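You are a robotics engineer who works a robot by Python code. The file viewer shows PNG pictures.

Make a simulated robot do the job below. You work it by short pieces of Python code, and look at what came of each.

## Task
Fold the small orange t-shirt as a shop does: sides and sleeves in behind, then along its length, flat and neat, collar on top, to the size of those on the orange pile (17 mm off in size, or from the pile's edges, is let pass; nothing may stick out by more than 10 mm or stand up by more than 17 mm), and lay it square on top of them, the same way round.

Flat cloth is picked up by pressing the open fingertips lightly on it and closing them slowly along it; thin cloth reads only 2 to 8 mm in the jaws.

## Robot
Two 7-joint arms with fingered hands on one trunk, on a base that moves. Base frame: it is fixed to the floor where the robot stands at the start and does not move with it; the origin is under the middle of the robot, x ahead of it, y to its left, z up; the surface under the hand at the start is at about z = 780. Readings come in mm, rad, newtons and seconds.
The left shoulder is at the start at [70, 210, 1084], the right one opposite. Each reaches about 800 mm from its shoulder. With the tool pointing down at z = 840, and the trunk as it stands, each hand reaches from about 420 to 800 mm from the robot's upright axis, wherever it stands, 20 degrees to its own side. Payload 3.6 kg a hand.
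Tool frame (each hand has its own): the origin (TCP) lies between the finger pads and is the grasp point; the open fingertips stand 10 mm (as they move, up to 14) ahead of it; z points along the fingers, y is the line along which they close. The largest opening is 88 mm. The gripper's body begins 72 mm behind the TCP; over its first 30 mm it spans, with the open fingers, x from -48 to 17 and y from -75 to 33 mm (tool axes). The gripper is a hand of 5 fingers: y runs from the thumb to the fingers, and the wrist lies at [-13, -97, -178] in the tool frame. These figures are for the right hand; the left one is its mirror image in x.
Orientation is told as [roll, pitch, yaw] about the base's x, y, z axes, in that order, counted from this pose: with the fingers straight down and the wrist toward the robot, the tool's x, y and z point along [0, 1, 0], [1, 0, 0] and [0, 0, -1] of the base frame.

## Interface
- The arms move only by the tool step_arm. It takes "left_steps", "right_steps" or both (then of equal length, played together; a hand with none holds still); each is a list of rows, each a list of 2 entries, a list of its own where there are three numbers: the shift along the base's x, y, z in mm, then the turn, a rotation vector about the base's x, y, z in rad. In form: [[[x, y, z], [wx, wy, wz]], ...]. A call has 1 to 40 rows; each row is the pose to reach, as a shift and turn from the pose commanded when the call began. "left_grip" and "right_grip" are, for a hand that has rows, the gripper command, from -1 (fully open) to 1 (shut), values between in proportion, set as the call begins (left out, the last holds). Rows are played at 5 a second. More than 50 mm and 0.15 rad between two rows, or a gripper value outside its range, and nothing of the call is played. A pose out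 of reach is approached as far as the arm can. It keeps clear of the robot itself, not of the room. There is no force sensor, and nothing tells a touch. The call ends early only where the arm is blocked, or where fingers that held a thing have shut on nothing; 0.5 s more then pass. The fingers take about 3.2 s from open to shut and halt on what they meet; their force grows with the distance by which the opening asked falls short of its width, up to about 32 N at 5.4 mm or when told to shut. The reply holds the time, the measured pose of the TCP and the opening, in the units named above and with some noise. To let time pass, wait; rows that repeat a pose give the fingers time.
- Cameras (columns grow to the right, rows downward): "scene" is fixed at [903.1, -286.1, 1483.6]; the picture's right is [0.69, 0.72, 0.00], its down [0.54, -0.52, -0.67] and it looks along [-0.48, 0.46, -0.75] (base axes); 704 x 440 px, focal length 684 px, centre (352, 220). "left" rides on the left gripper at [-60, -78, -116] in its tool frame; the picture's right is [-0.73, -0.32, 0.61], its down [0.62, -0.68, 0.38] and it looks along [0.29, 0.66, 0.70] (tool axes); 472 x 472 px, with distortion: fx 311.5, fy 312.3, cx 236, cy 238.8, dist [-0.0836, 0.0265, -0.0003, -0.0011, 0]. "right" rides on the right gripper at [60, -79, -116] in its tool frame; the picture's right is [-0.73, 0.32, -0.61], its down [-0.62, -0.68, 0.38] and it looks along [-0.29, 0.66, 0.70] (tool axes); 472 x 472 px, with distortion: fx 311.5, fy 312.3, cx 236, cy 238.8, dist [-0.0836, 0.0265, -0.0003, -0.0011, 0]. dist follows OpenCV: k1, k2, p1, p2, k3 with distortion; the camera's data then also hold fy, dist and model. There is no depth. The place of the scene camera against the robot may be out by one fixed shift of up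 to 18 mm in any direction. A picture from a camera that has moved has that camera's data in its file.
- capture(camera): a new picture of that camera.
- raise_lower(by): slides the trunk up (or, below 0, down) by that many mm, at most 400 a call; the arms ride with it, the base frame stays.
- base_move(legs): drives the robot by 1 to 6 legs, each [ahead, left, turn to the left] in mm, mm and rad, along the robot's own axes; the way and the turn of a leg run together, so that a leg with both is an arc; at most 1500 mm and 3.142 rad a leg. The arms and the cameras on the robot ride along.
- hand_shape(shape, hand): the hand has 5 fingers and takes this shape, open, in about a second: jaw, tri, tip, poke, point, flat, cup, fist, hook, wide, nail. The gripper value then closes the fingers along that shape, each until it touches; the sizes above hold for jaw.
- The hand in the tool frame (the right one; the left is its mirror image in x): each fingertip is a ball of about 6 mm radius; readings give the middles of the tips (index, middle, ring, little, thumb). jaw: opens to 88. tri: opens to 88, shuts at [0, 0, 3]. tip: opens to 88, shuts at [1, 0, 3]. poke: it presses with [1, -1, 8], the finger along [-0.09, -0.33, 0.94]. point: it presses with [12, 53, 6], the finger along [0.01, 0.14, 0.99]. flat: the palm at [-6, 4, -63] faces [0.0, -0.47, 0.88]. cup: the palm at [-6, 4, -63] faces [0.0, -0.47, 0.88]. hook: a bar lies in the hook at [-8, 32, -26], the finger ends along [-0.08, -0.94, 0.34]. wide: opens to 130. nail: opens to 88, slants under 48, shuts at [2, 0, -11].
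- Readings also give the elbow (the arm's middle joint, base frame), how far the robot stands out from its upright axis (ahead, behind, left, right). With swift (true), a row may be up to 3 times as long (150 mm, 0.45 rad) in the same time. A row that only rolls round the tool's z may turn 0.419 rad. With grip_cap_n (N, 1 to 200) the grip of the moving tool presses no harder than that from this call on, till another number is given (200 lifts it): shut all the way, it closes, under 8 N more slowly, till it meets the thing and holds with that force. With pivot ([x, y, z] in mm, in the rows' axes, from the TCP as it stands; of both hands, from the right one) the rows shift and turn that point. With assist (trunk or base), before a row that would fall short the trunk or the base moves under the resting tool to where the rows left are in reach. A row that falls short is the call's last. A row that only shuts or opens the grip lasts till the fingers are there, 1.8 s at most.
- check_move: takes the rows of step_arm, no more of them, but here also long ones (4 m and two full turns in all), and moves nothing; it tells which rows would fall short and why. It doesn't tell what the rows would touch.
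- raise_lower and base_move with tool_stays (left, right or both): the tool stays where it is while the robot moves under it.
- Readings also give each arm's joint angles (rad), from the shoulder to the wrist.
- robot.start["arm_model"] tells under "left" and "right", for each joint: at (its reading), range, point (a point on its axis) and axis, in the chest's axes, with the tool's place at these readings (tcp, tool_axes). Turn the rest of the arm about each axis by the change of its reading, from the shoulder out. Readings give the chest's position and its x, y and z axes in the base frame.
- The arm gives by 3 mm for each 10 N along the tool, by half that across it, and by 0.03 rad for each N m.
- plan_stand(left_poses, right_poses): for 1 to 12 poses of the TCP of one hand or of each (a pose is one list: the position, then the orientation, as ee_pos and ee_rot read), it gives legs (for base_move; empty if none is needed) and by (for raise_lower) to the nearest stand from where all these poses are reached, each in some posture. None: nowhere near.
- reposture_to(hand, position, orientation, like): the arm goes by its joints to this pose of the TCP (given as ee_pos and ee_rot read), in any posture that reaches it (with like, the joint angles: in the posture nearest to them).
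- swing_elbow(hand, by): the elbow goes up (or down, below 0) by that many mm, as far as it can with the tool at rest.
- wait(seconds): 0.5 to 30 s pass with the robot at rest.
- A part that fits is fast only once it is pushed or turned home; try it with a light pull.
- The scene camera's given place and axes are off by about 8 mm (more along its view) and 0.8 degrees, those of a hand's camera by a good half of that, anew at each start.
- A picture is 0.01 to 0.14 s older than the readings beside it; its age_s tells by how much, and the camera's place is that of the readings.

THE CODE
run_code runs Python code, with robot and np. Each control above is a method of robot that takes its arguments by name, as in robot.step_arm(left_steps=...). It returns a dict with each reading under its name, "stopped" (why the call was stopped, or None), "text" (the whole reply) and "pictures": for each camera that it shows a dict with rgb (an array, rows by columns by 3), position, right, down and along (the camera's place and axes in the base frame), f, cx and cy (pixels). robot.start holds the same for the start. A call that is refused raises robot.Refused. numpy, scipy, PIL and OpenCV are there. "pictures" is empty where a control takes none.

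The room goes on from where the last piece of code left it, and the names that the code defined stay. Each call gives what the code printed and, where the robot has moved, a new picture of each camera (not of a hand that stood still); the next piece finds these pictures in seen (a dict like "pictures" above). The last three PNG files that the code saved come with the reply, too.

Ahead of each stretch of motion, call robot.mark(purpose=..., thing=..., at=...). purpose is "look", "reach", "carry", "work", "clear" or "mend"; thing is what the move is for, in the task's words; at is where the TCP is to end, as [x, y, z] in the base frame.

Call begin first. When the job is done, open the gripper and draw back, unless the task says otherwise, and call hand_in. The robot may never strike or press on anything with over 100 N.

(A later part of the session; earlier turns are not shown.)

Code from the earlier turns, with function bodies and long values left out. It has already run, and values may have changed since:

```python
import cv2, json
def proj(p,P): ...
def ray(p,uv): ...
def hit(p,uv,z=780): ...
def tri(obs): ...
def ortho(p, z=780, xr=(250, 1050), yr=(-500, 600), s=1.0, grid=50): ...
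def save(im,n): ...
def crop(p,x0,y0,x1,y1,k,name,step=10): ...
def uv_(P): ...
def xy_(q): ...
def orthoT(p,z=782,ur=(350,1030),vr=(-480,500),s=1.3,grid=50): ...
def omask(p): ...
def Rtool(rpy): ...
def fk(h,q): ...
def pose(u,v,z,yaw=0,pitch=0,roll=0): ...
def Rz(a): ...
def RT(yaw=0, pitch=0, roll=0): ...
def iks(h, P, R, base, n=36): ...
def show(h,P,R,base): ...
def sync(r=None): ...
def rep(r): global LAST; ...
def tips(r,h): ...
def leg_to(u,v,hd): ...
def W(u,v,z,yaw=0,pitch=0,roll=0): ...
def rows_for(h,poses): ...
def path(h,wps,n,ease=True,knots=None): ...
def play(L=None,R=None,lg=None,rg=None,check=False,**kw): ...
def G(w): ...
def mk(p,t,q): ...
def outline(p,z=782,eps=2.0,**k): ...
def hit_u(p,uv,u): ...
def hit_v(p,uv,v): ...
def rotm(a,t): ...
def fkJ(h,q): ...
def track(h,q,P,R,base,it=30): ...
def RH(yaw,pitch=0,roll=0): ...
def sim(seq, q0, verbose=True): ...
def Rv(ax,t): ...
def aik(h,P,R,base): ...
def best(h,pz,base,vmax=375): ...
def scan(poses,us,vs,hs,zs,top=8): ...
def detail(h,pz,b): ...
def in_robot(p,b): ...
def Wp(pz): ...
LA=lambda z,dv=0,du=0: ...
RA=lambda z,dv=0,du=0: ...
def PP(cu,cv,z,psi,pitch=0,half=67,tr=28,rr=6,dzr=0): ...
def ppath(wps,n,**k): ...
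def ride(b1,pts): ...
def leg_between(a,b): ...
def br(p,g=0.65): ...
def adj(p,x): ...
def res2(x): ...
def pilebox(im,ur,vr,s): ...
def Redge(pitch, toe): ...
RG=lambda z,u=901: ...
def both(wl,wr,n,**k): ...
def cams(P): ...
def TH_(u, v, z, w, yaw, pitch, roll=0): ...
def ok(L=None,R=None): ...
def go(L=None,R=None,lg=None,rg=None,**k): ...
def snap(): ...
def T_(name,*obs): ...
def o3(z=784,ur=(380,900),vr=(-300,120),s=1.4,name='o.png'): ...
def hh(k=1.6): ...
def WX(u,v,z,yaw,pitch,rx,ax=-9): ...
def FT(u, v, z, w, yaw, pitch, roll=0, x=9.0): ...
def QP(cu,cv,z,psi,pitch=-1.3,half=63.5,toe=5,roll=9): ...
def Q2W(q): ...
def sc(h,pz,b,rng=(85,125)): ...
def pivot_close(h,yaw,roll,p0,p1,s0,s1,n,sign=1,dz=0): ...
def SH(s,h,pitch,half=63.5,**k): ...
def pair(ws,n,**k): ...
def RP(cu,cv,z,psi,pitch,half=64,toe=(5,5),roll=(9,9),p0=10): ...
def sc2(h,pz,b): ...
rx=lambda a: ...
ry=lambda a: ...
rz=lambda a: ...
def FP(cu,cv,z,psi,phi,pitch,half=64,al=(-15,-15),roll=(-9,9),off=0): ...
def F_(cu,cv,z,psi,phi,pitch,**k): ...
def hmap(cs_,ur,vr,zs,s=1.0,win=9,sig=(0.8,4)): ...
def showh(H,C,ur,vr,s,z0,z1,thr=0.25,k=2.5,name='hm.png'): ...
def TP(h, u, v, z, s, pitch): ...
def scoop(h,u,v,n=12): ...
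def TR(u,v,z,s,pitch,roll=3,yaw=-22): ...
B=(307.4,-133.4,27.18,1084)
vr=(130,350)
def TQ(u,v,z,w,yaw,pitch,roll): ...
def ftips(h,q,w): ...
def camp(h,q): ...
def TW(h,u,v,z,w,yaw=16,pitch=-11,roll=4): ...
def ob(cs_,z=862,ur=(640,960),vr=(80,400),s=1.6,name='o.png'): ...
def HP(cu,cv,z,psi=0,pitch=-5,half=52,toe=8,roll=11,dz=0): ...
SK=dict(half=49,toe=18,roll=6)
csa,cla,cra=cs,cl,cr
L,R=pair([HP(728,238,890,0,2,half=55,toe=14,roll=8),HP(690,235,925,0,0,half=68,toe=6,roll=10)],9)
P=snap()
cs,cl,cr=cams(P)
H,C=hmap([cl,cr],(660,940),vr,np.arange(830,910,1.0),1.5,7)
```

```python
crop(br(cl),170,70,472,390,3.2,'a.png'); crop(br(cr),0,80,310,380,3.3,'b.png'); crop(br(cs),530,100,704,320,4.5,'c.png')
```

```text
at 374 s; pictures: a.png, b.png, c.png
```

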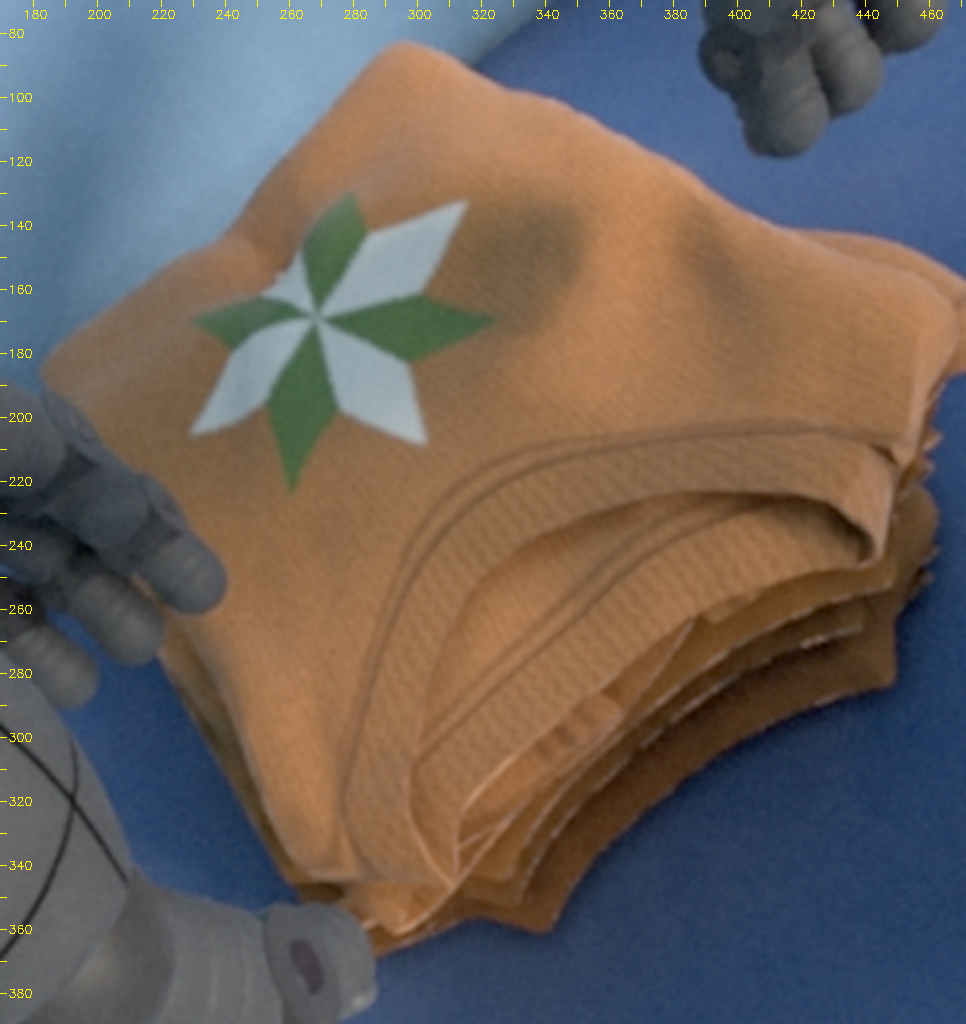

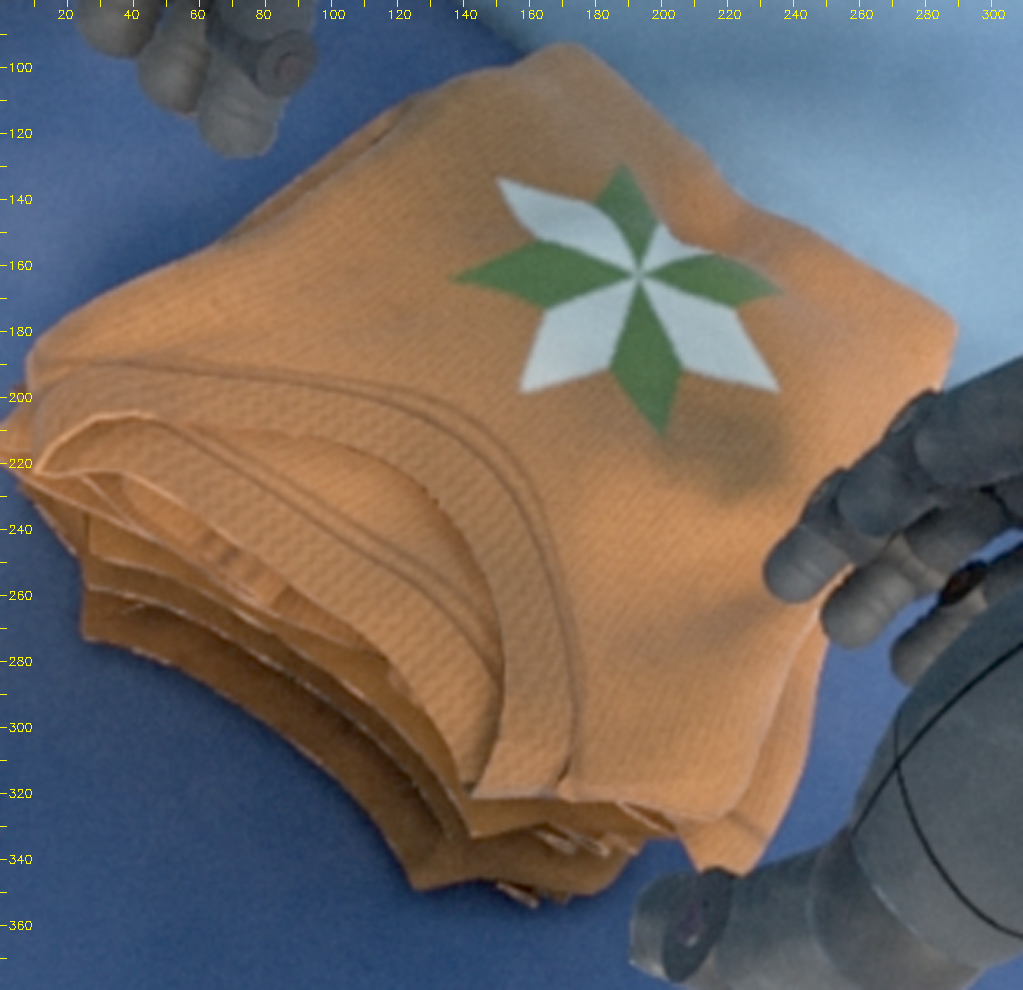

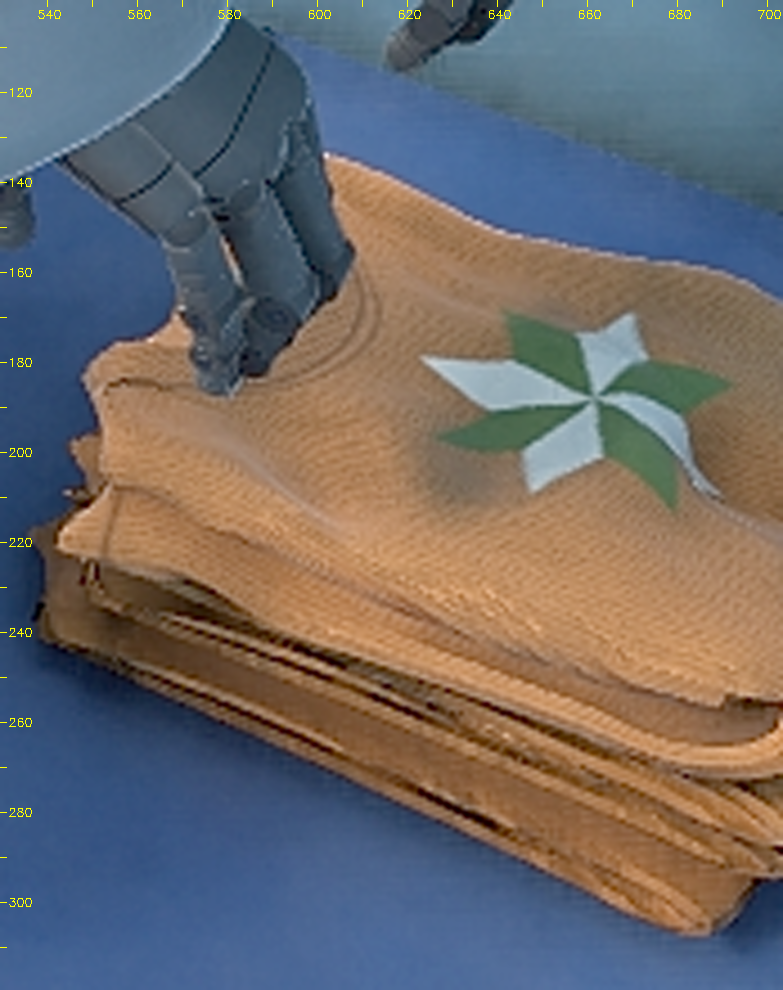

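```python
T_('star c',(cl,(268.5,169)),(cr,(193,162.5)))
T_('R tip',(cl,(443,244)),(cr,(142,320)))
T_('L tip',(cl,(311,346)),(cr,(10,222)))
T_('L shoulder',(cl,(268,344)),(cr,(8,189)))
T_('R shoulder',(cl,(468,170)),(cr,(218,327)),(cs,(553,205)))
T_('R hem',(cr,(222,347)),(cs,(542.5,220)))
T_('L hem',(cl,(293,361)),(cr,(-3,215)))
T_('far L',(cl,(183,185)),(cr,(171,93)))
T_('far R',(cl,(296,83)),(cr,(289,179)))
T_('far C',(cl,(241,143)),(cr,(222,139)))
T_('L flap tip',(cl,(363,293)),(cr,(80,262)))
T_('pile R tip',(cl,(447,252)),(cr,(142,333)))
for z in (845,852): print(z,'hem R side',uv_(hit(cr,np.array([[222,347.],[240,322],[246,298],[250,272]]),z)).round(0).tolist(), uv_(hit(cs,np.array([[542.5,220.],[566,225],[595,241],[640,256],[690,271]]),z)).round(0).tolist())
```

```text
star c [803.6 241.  879. ] [[-0.0, -0.0], [-0.0, 0.0]]
R tip [681.2 195.7 857. ] [[-0.3, -0.3], [-0.3, 0.3]]
L tip [677.5 292.9 864.8] [[-0.5, -0.7], [-0.7, 0.6]]
L shoulder [697.6 316.7 856. ] [[-0.1, -0.2], [-0.2, 0.2]]
R shoulder [704.9 151.8 863.9] [[-0.3, -0.1], [-0.2, 0.8], [0.3, -0.1]]
R hem [701.9 137.6 847.4] [[-0.3, 2.0], [1.1, -0.1]]
L hem [682.1 309.7 848.9] [[-0.4, -0.7], [-0.7, 0.5]]
far L [875.7 309.7 870.2] [[0.1, 0.1], [0.0, -0.1]]
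far R [876.6 163.8 877.8] [[0.1, 0.1], [0.1, -0.1]]
far C [864.4 240.4 872.8] [[0.0, 0.0], [-0.0, -0.0]]
L flap tip [687.8 249.5 855.7] [[-0.5, -0.6], [-0.6, 0.5]]
pile R tip [682.4 190.  836.2] [[0.3, 0.4], [0.3, -0.4]]
845 hem R side [[704.0, 137.0, 845.0], [730.0, 134.0, 845.0], [752.0, 138.0, 845.0], [776.0, 146.0, 845.0]] [[700.0, 139.0, 845.0], [728.0, 147.0, 845.0], [767.0, 143.0, 845.0], [820.0, 150.0, 845.0], [876.0, 160.0, 845.0]]
852 hem R side [[701.0, 140.0, 852.0], [726.0, 136.0, 852.0], [747.0, 140.0, 852.0], [770.0, 147.0, 852.0]] [[702.0, 132.0, 852.0], [729.0, 141.0, 852.0], [768.0, 136.0, 852.0], [820.0, 143.0, 852.0], [875.0, 154.0, 852.0]]
at 374 s; pictures: none, as the robot has not moved
```

```python
Pa=P; csa,cla,cra=cs,cl,cr
q=(np.array([730,122,850.]),RT(-3,1,10)); print(ftips('right',q,32).round(0).tolist()); detail('right',q,B)
mk('reach','hem of the small orange t-shirt',(730,122,850))
R=path('right',[W(715,128,900,0,1,10),W(730,120,850,-3,1,10)],9)
r=go(None,R,None,G(32))
print(tips(r,'right').round(1))
P=snap(); csb,clb,crb=cams(P)
mk('work','hem of the small orange t-shirt',(730,146,850))
R=path('right',[W(730,146,850,-3,1,10)],7)
r=go(None,R)
print(tips(r,'right').round(1))
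P=snap(); cs,cl,cr=cams(P); hh()
ob([cla,cl,cr],z=852,ur=(650,900),vr=(110,350),s=2.1)
save(cv2.resize(np.hstack([br(crb)['rgb'],br(cr)['rgb']]),None,fx=1.6,fy=1.6),'a.png')
```

```text
[[752.0, 126.0, 847.0], [751.0, 112.0, 845.0], [751.0, 98.0, 846.0], [751.0, 84.0, 854.0], [708.0, 124.0, 848.0]]
   right d=414 best 0.27@140 ok (np.int64(125), np.int64(155)) m110 -0.06 q110 [ 1.7  0.2 -1.9  1.8  1.1 -1.5  2.3] 
t 376.0 stopped None
left uvz [690.5 302.6 924.7] rpy [-10.1  -0.3  -6. ] open 50.0 elbow [ 306.  394. 1115.] q [1.796, 1.084, -1.808, 1.808, 1.738, -0.84, 0.159]
right uvz [730.  119.3 849.4] rpy [10.1  0.9 -3.1] open 32.6 elbow [ 720. -147. 1190.] q [1.974, 0.051, -2.162, 1.861, 1.208, -1.246, 2.491]
base [ 307.4 -133.4] 27.18 chest z 1083.6 out [600.0, 270.0, 540.0, 280.0]
  err left [ 0.5 -0.4 -0.3] tips [[-5.5, 30.8, 3.3], [9.0, 31.7, 3.0], [22.7, 30.7, 0.1], [36.4, 33.1, -10.5], [0.4, -32.3, 1.8]]
  err right [-0.  -0.7 -0.6] tips [[5.1, 22.2, 2.9], [-9.2, 21.3, 2.7], [-22.9, 21.8, -0.5], [-35.5, 25.3, -9.7], [-0.2, -22.9, 1.8]]
[[752.4 123.6 847.1]
 [750.7 109.6 844.8]
 [750.4  95.5 845.5]
 [753.3  81.4 852.3]
 [707.1 120.7 848. ]]
t 377.8 stopped None
left uvz [690.5 302.4 924.7] rpy [-10.1  -0.3  -6. ] open 50.0 elbow [ 306.  394. 1115.] q [1.794, 1.084, -1.81, 1.808, 1.738, -0.84, 0.159]
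right uvz [729.7 145.5 850.2] rpy [10.   0.9 -3. ] open 32.6 elbow [ 711. -127. 1185.] q [1.957, -0.019, -2.152, 1.751, 1.248, -1.237, 2.443]
base [ 307.4 -133.4] 27.18 chest z 1084.0 out [600.0, 270.0, 540.0, 270.0]
  err left [ 0.5 -0.6 -0.3] tips [[-5.5, 30.8, 3.3], [9.0, 31.7, 3.0], [22.7, 30.7, 0.1], [36.4, 33.1, -10.5], [0.4, -32.3, 1.8]]
  err right [-0.3 -0.5  0.2] tips [[5.1, 22.2, 2.9], [-9.2, 21.3, 2.7], [-22.9, 21.8, -0.5], [-35.5, 25.3, -9.7], [-0.2, -22.9, 1.8]]
[[752.2 149.8 847.9]
 [750.5 135.8 845.6]
 [750.3 121.7 846.4]
 [753.1 107.6 853.2]
 [706.9 146.8 848.8]]
at 378 s; pictures: scene, right, h.png, o.png, a.png
```

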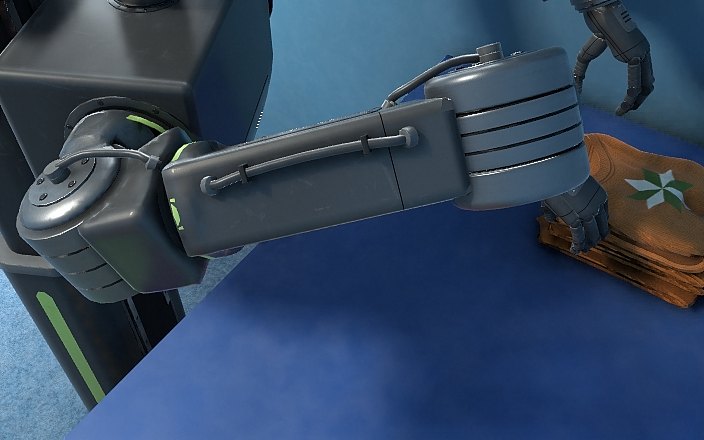

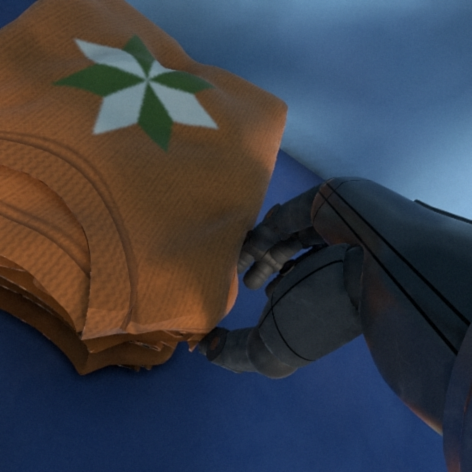

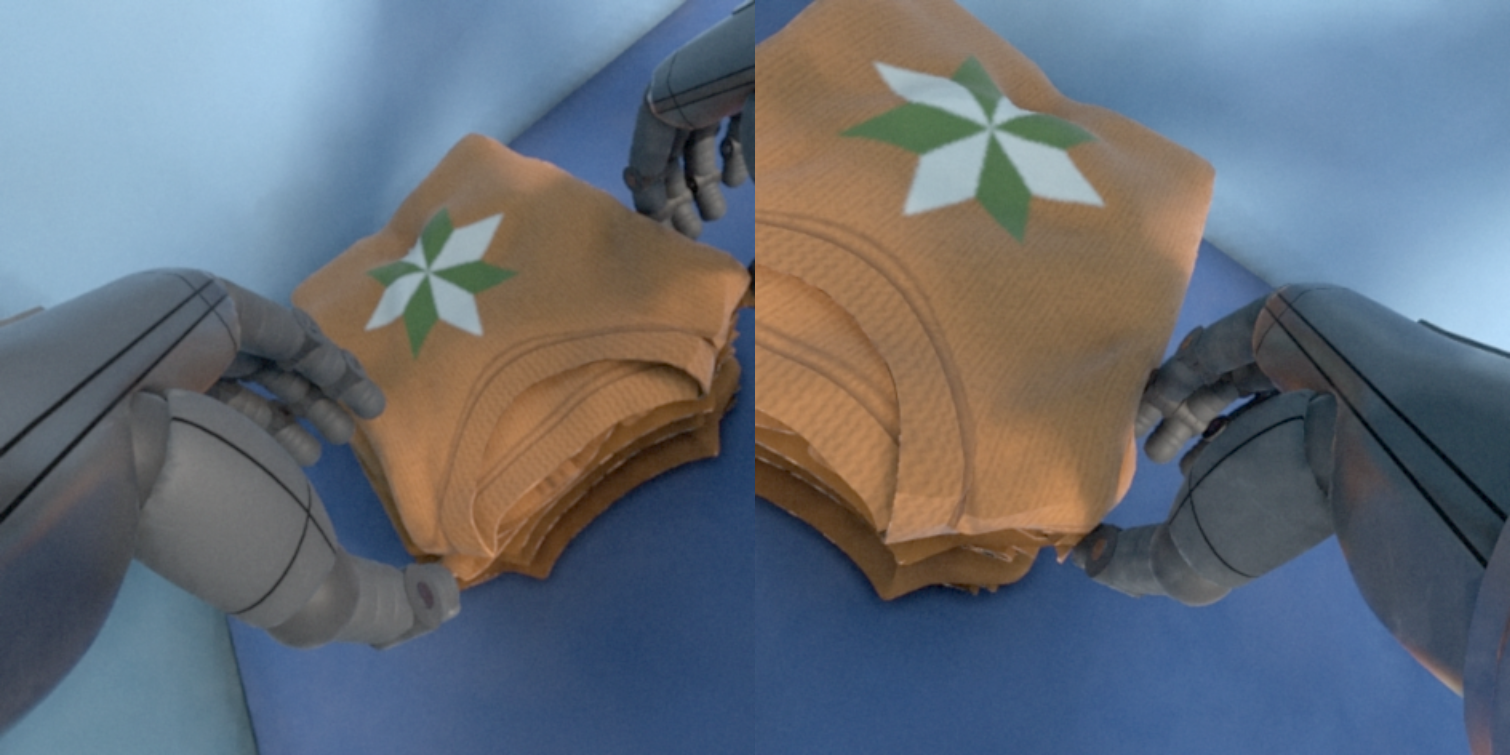

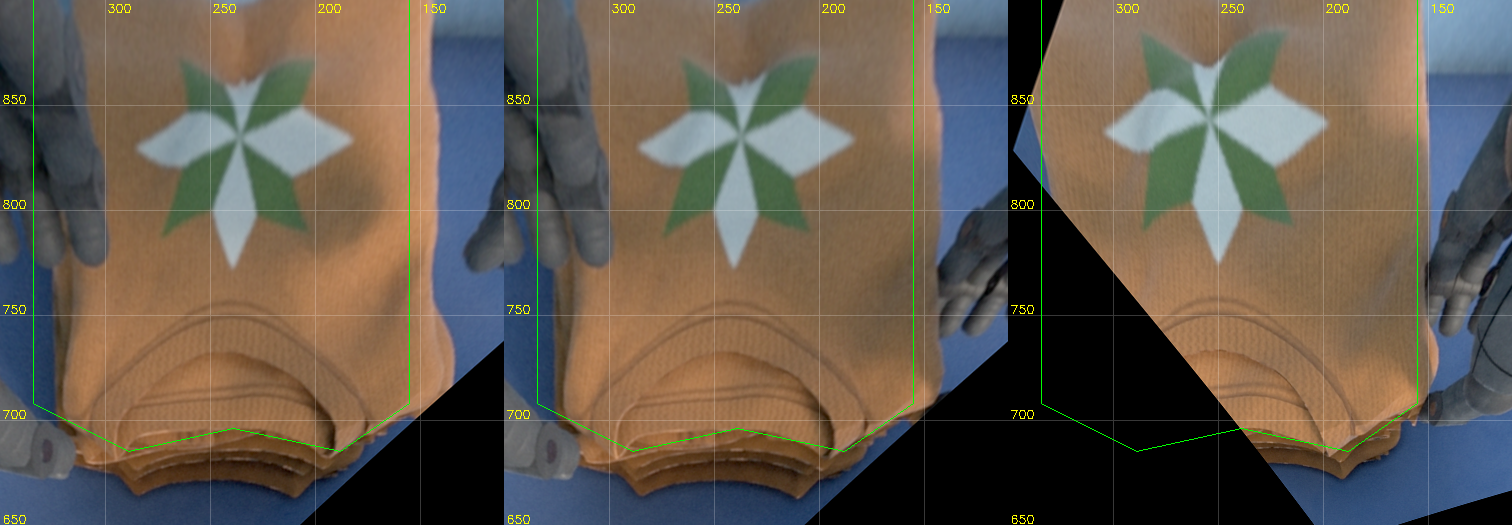

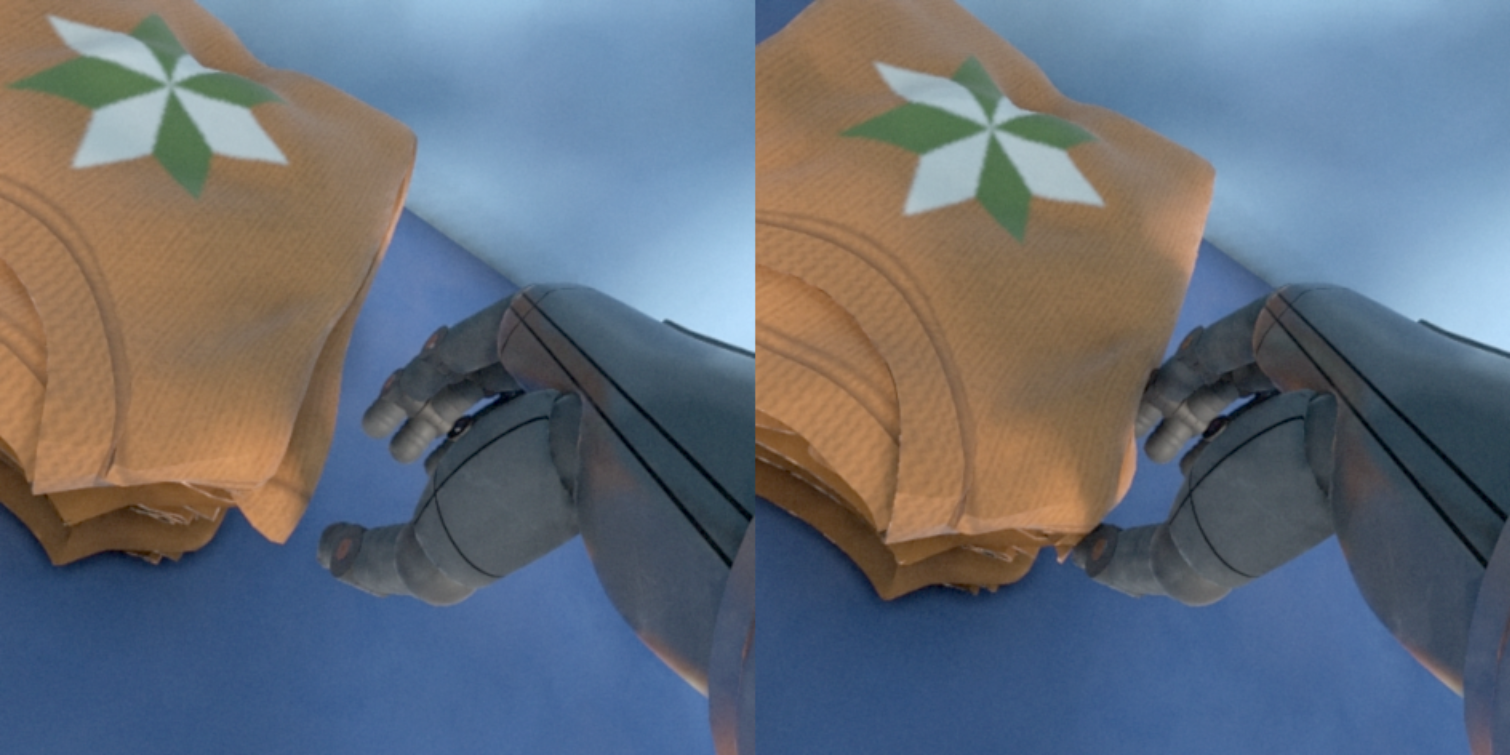

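```python
R=path('right',[W(754,145,850,-3,1,10)],5)
r=go(None,R)
mk('clear','hem of the small orange t-shirt',(765,150,925))
R=path('right',[W(757,122,862,-1,1,10),W(760,125,900,2,2,10),W(765,150,935,6,3,11)],9)
r=go(None,R,None,G(8))
P=snap(); cs,cl,cr=cams(P); hh()
ob([cla,cl,cr],z=856,ur=(650,930),vr=(110,350),s=2.1)
H,C=hmap([cl,cr],(660,940),vr,np.arange(830,910,1.0),1.5,7); showh(H,C,(660,940),vr,1.5,835,905)
```

```text
t 379.2 stopped None
left uvz [690.5 302.5 924.7] rpy [-10.1  -0.3  -6. ] open 50.0 elbow [ 306.  394. 1115.] q [1.794, 1.084, -1.81, 1.81, 1.738, -0.84, 0.159]
right uvz [754.1 144.5 849.9] rpy [10.1  0.9 -3. ] open 31.3 elbow [ 718. -137. 1181.] q [1.944, 0.017, -2.166, 1.709, 1.236, -1.208, 2.382]
base [ 307.4 -133.4] 27.18 chest z 1084.0 out [600.0, 270.0, 540.0, 280.0]
  err left [ 0.5 -0.5 -0.3] tips [[-5.5, 30.8, 3.3], [9.0, 31.7, 3.0], [22.7, 30.7, 0.1], [36.4, 33.1, -10.5], [0.4, -32.3, 1.8]]
  err right [ 0.1 -0.5 -0.1] tips [[6.1, 22.2, 3.8], [-9.2, 21.3, 2.7], [-22.9, 21.8, -0.5], [-35.5, 25.3, -9.7], [-0.2, -22.9, 1.8]]
t 381.4 stopped None
left uvz [690.5 302.6 924.7] rpy [-10.1  -0.3  -6. ] open 50.0 elbow [ 306.  394. 1115.] q [1.792, 1.084, -1.81, 1.81, 1.737, -0.838, 0.159]
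right uvz [764.8 150.  934.6] rpy [10.8  3.   5.9] open 7.1 elbow [ 721. -177. 1221.] q [2.072, 0.14, -2.053, 1.714, 1.37, -1.162, 2.068]
base [ 307.4 -133.4] 27.18 chest z 1084.7 out [600.0, 270.0, 540.0, 290.0]
  err left [ 0.5 -0.4 -0.3] tips [[-5.5, 30.8, 3.3], [9.0, 31.7, 3.0], [22.7, 30.7, 0.1], [36.4, 33.1, -10.5], [0.4, -32.3, 1.8]]
  err right [-0.2  0.  -0.4] tips [[4.6, 10.1, 2.8], [-9.5, 9.2, 3.1], [-22.8, 11.4, 0.5], [-37.3, 12.0, -9.7], [0.4, -10.7, 3.6]]
at 381 s; pictures: scene, right, h.png, o.png, hm.png
```

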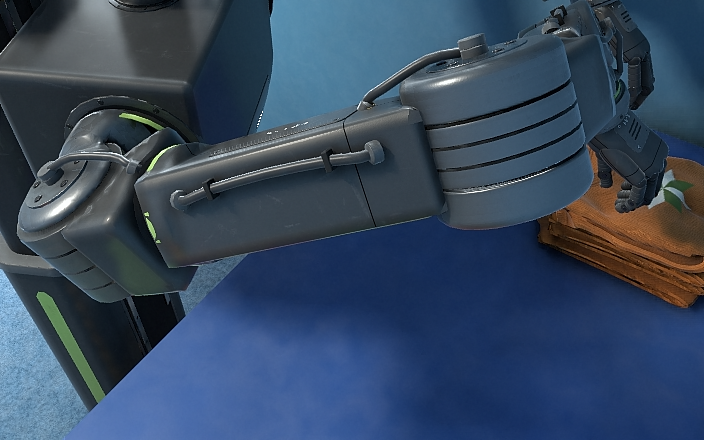

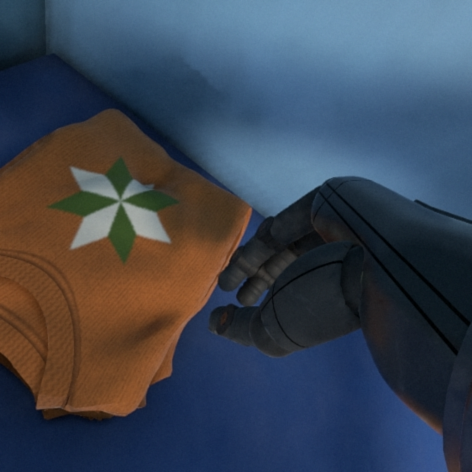

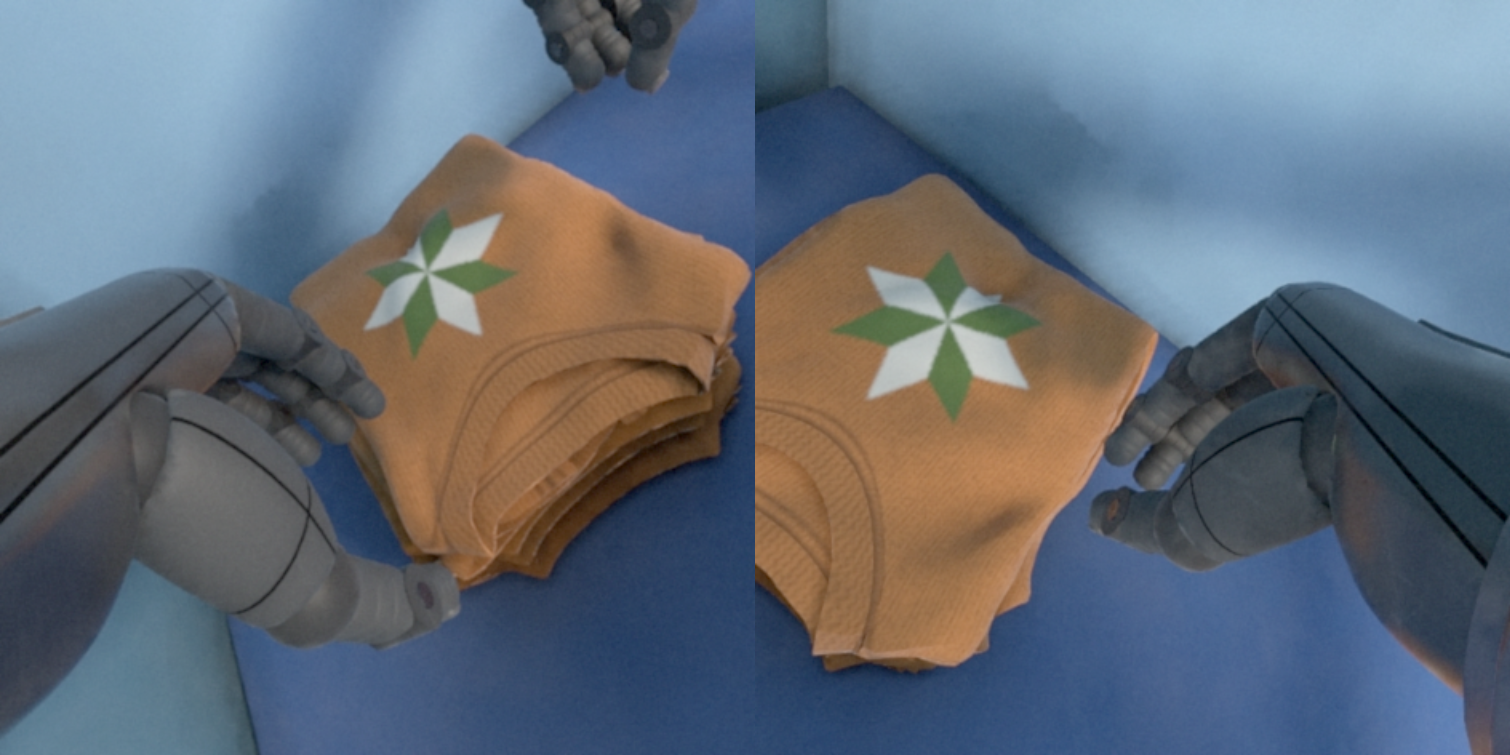

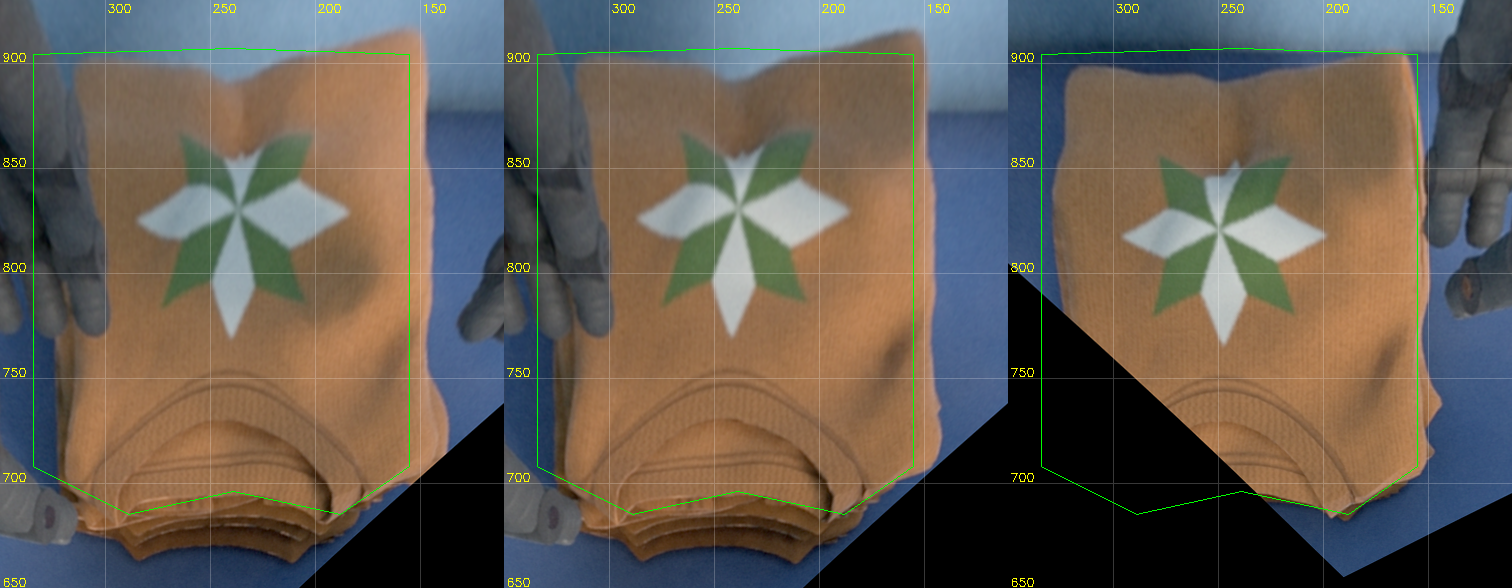

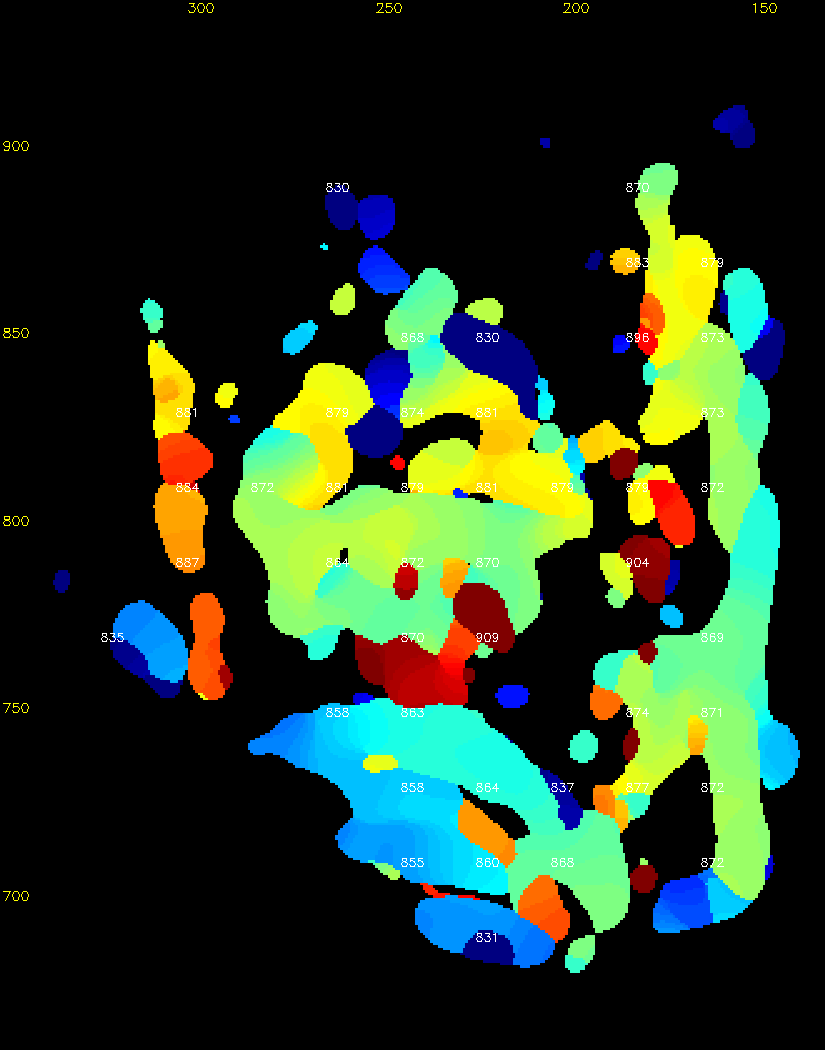

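```python
Pa=P; csa,cla,cra=cs,cl,cr
def TS(h,u,v,z,w,yaw,pitch,roll): return Q2W(TQ(u,v,z,w,yaw,pitch,roll))
for w in (8,86):
    q=TQ(783,243,854.5,w,2,-2.5,6); print(ftips('right',q,w).round(0).tolist()); detail('right',q,B)
mk('reach','small orange t-shirt',(793,243,857))
L=path('left',[W(690,350,985,-10,4,-10)],10)
R=path('right',[TS('right',783,235,905,8,3,-1,8),TS('right',783,243,854.5,8,2,-2.5,6)],10)
r=go(L,R,G(8),G(8))
print(tips(r,'right').round(1))
mk('work','small orange t-shirt',(832,245,858))
R=path('right',[TS('right',783,243,854.5,56,2,-3,6)],9,ease=False)
r=go(None,R,None,G(56))
print(tips(r,'right').round(1))
P=snap(); cs,cl,cr=cams(P); hh()
ob([cla,cl,cr],z=862,ur=(650,930),vr=(110,350),s=2.1)
```

```text
[[803.0, 249.0, 855.0], [804.0, 234.0, 853.0], [804.0, 221.0, 855.0], [805.0, 207.0, 864.0], [783.0, 243.0, 854.0]]
   right d=549 best 0.17@120 ok (np.int64(115), np.int64(130)) m110 0.10 q110 [ 1.6 -0.2 -1.9  1.   1.1 -1.3  1.8] 
[[881.0, 252.0, 858.0], [882.0, 237.0, 856.0], [882.0, 223.0, 858.0], [883.0, 209.0, 868.0], [783.0, 243.0, 854.0]]
   right d=568 best 0.17@115 ok (np.int64(100), np.int64(130)) m110 0.17 q110 [ 1.6 -0.2 -1.9  0.9  1.1 -1.2  1.7] 
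t 383.9 stopped None
left uvz [689.7 349.  985.4] rpy [-10.    3.9 -10.2] open 7.0 elbow [ 321.  389. 1134.] q [1.862, 1.025, -1.728, 1.548, 1.951, -1.112, -0.11]
right uvz [793.4 242.6 860.6] rpy [ 5.8 -2.5  2.2] open 7.8 elbow [ 696.  -80. 1092.] q [1.621, -0.168, -1.843, 1.084, 1.035, -1.375, 1.847]
base [ 307.4 -133.4] 27.18 chest z 1085.0 out [640.0, 270.0, 530.0, 270.0]
  err left [-0.3 -1.   0.4] tips [[-4.7, 9.8, 2.7], [8.8, 9.3, 3.3], [23.0, 10.0, -0.2], [36.1, 12.0, -10.3], [0.1, -10.4, 2.8]]
  err right [-0.  -0.6  3.7] tips [[5.4, 9.9, 3.5], [-9.5, 9.2, 3.1], [-22.8, 11.4, 0.5], [-37.3, 12.0, -9.7], [-0.3, -9.6, 2.8]]
[[803.2 248.7 858.1]
 [803.1 233.8 857. ]
 [805.8 220.4 858.3]
 [806.6 204.9 867. ]
 [783.9 242.2 857.4]]
t 386.3 stopped None
left uvz [689.6 349.9 984.9] rpy [-10.    3.9 -10.1] open 7.0 elbow [ 322.  389. 1131.] q [1.868, 1.023, -1.726, 1.543, 1.955, -1.119, -0.112]
right uvz [817.7 243.9 860.7] rpy [ 6.  -3.   2.1] open 20.6 elbow [ 698.  -81. 1082.] q [1.592, -0.162, -1.799, 1.005, 0.995, -1.356, 1.768]
base [ 307.4 -133.4] 27.18 chest z 1081.5 out [660.0, 270.0, 530.0, 270.0]
  err left [-0.4 -0.1 -0.1] tips [[-4.7, 9.8, 2.7], [8.8, 9.3, 3.3], [23.0, 10.0, -0.2], [36.1, 12.0, -10.3], [0.1, -10.4, 2.8]]
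  err right [ 0.4 -0.1  2.4] tips [[4.3, 12.8, 2.6], [-9.4, 16.1, 1.7], [-23.0, 15.8, -0.1], [-37.3, 12.0, -9.7], [1.5, -12.6, 0.2]]
[[830.4 248.9 859.2]
 [834.3 235.3 858.9]
 [834.4 221.6 859.2]
 [830.8 206.2 867.1]
 [805.1 245.  860. ]]
at 386 s; pictures: scene, right, left, h.png, o.png
```

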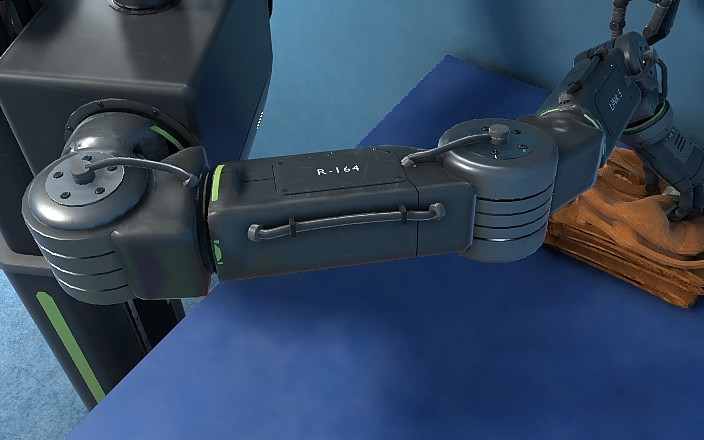

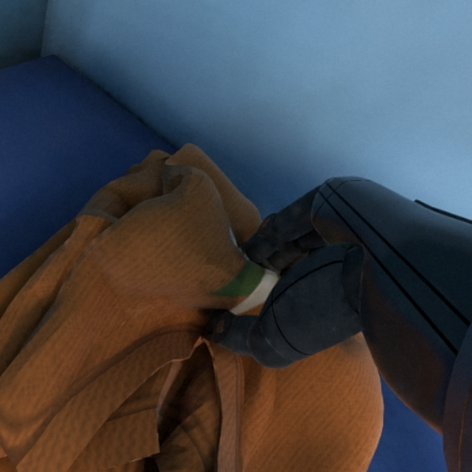

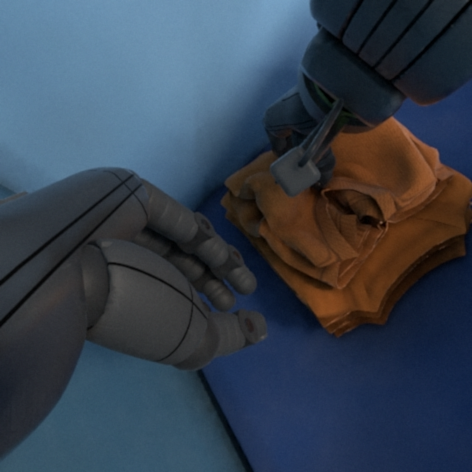

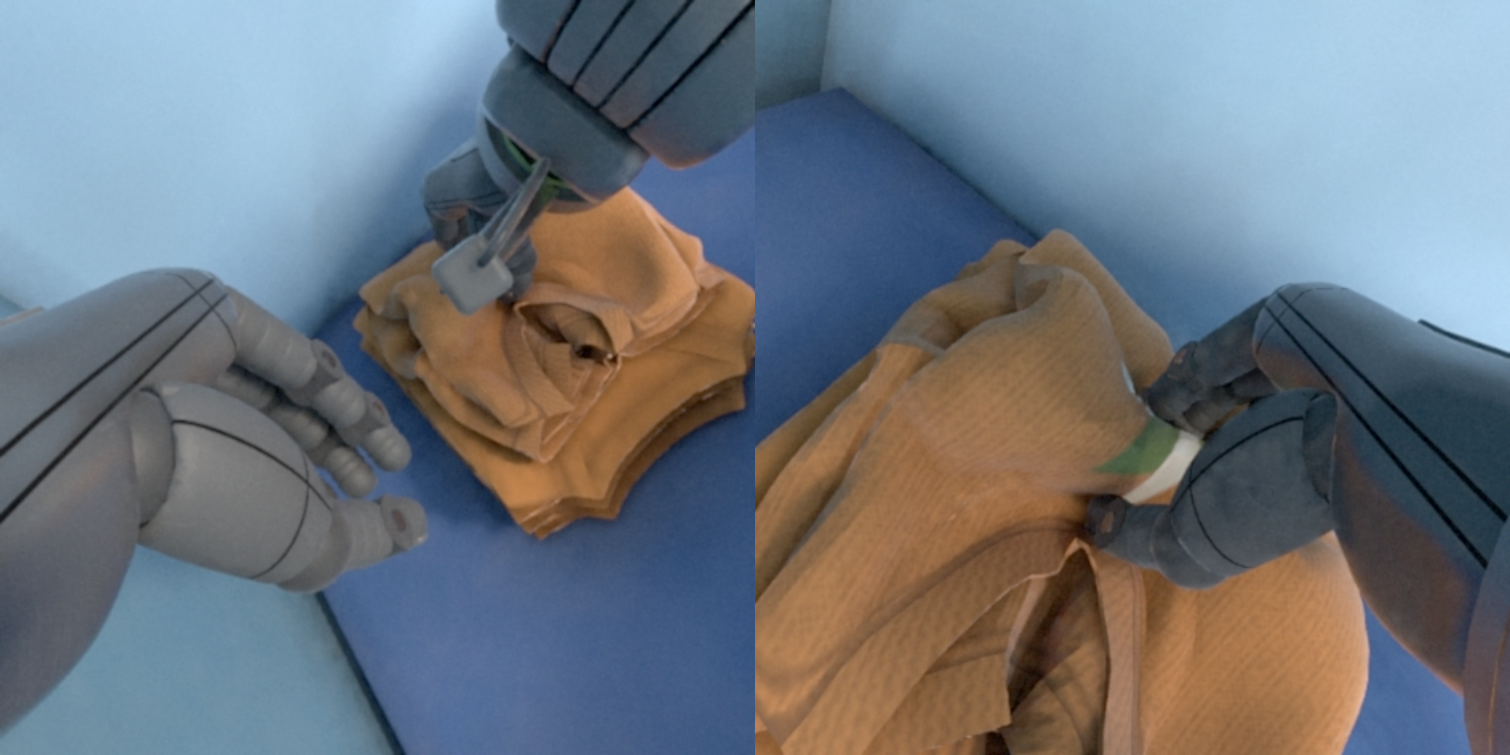

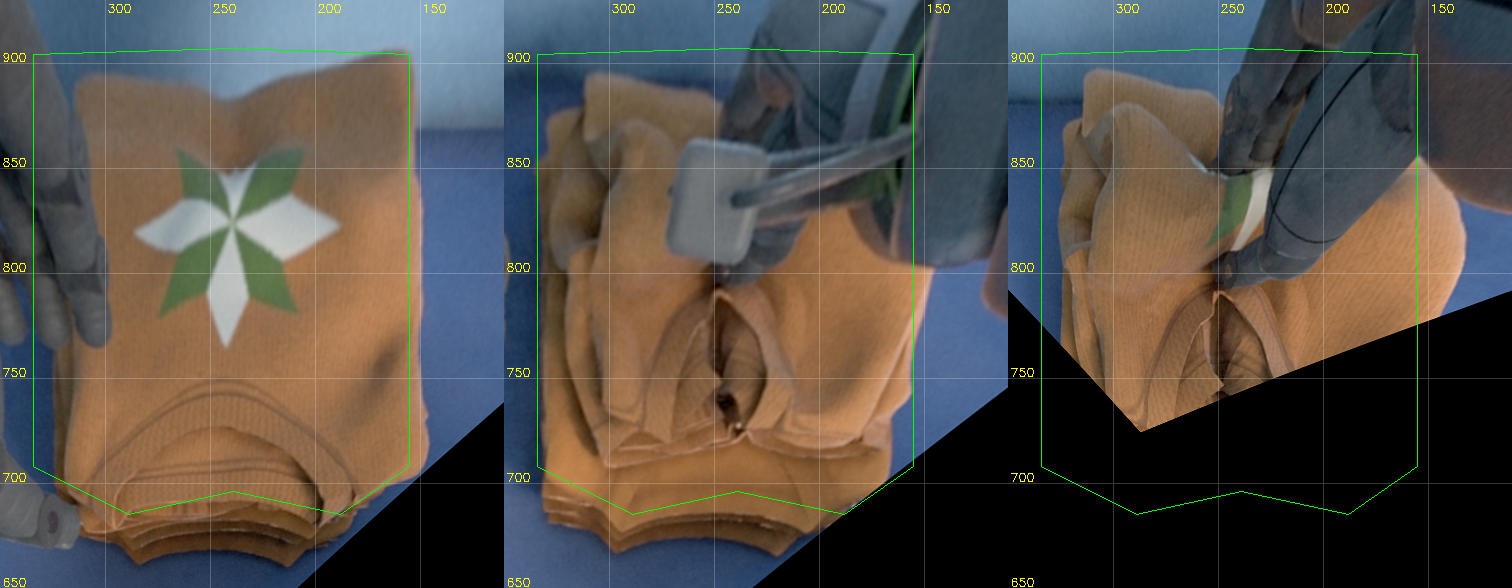

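```python
mk('mend','small orange t-shirt',(790,175,960))
R=path('right',[W(817,244,905,2,-1,7),W(785,170,965,6,4,11)],10)
r=go(None,R)
P=snap(); cs,cl,cr=cams(P); hh()
ob([cl,cr,cs],z=860,ur=(650,930),vr=(110,350),s=2.1)
H,C=hmap([cl,cr],(660,940),vr,np.arange(830,920,1.0),1.5,7); showh(H,C,(660,940),vr,1.5,835,915)
```

```text
t 388.9 stopped None
left uvz [690.1 350.2 984.4] rpy [-10.1   4.  -10.1] open 7.0 elbow [ 321.  389. 1133.] q [1.864, 1.025, -1.726, 1.546, 1.953, -1.115, -0.112]
right uvz [785.4 170.2 964.5] rpy [11.   3.8  6. ] open 12.4 elbow [ 729. -174. 1200.] q [1.99, 0.152, -1.902, 1.555, 1.374, -1.269, 1.894]
base [ 307.4 -133.4] 27.18 chest z 1083.5 out [620.0, 270.0, 530.0, 290.0]
  err left [ 0.1  0.2 -0.6] tips [[-4.7, 9.8, 2.7], [8.8, 9.3, 3.3], [23.0, 10.0, -0.2], [36.1, 12.0, -10.3], [0.1, -10.4, 2.8]]
  err right [ 0.4  0.2 -0.5] tips [[4.8, 10.7, 2.9], [-8.7, 13.7, 3.2], [-23.9, 14.8, -0.6], [-35.8, 8.5, -9.6], [0.3, -15.0, 2.8]]
at 389 s; pictures: scene, right, h.png, o.png, hm.png
```

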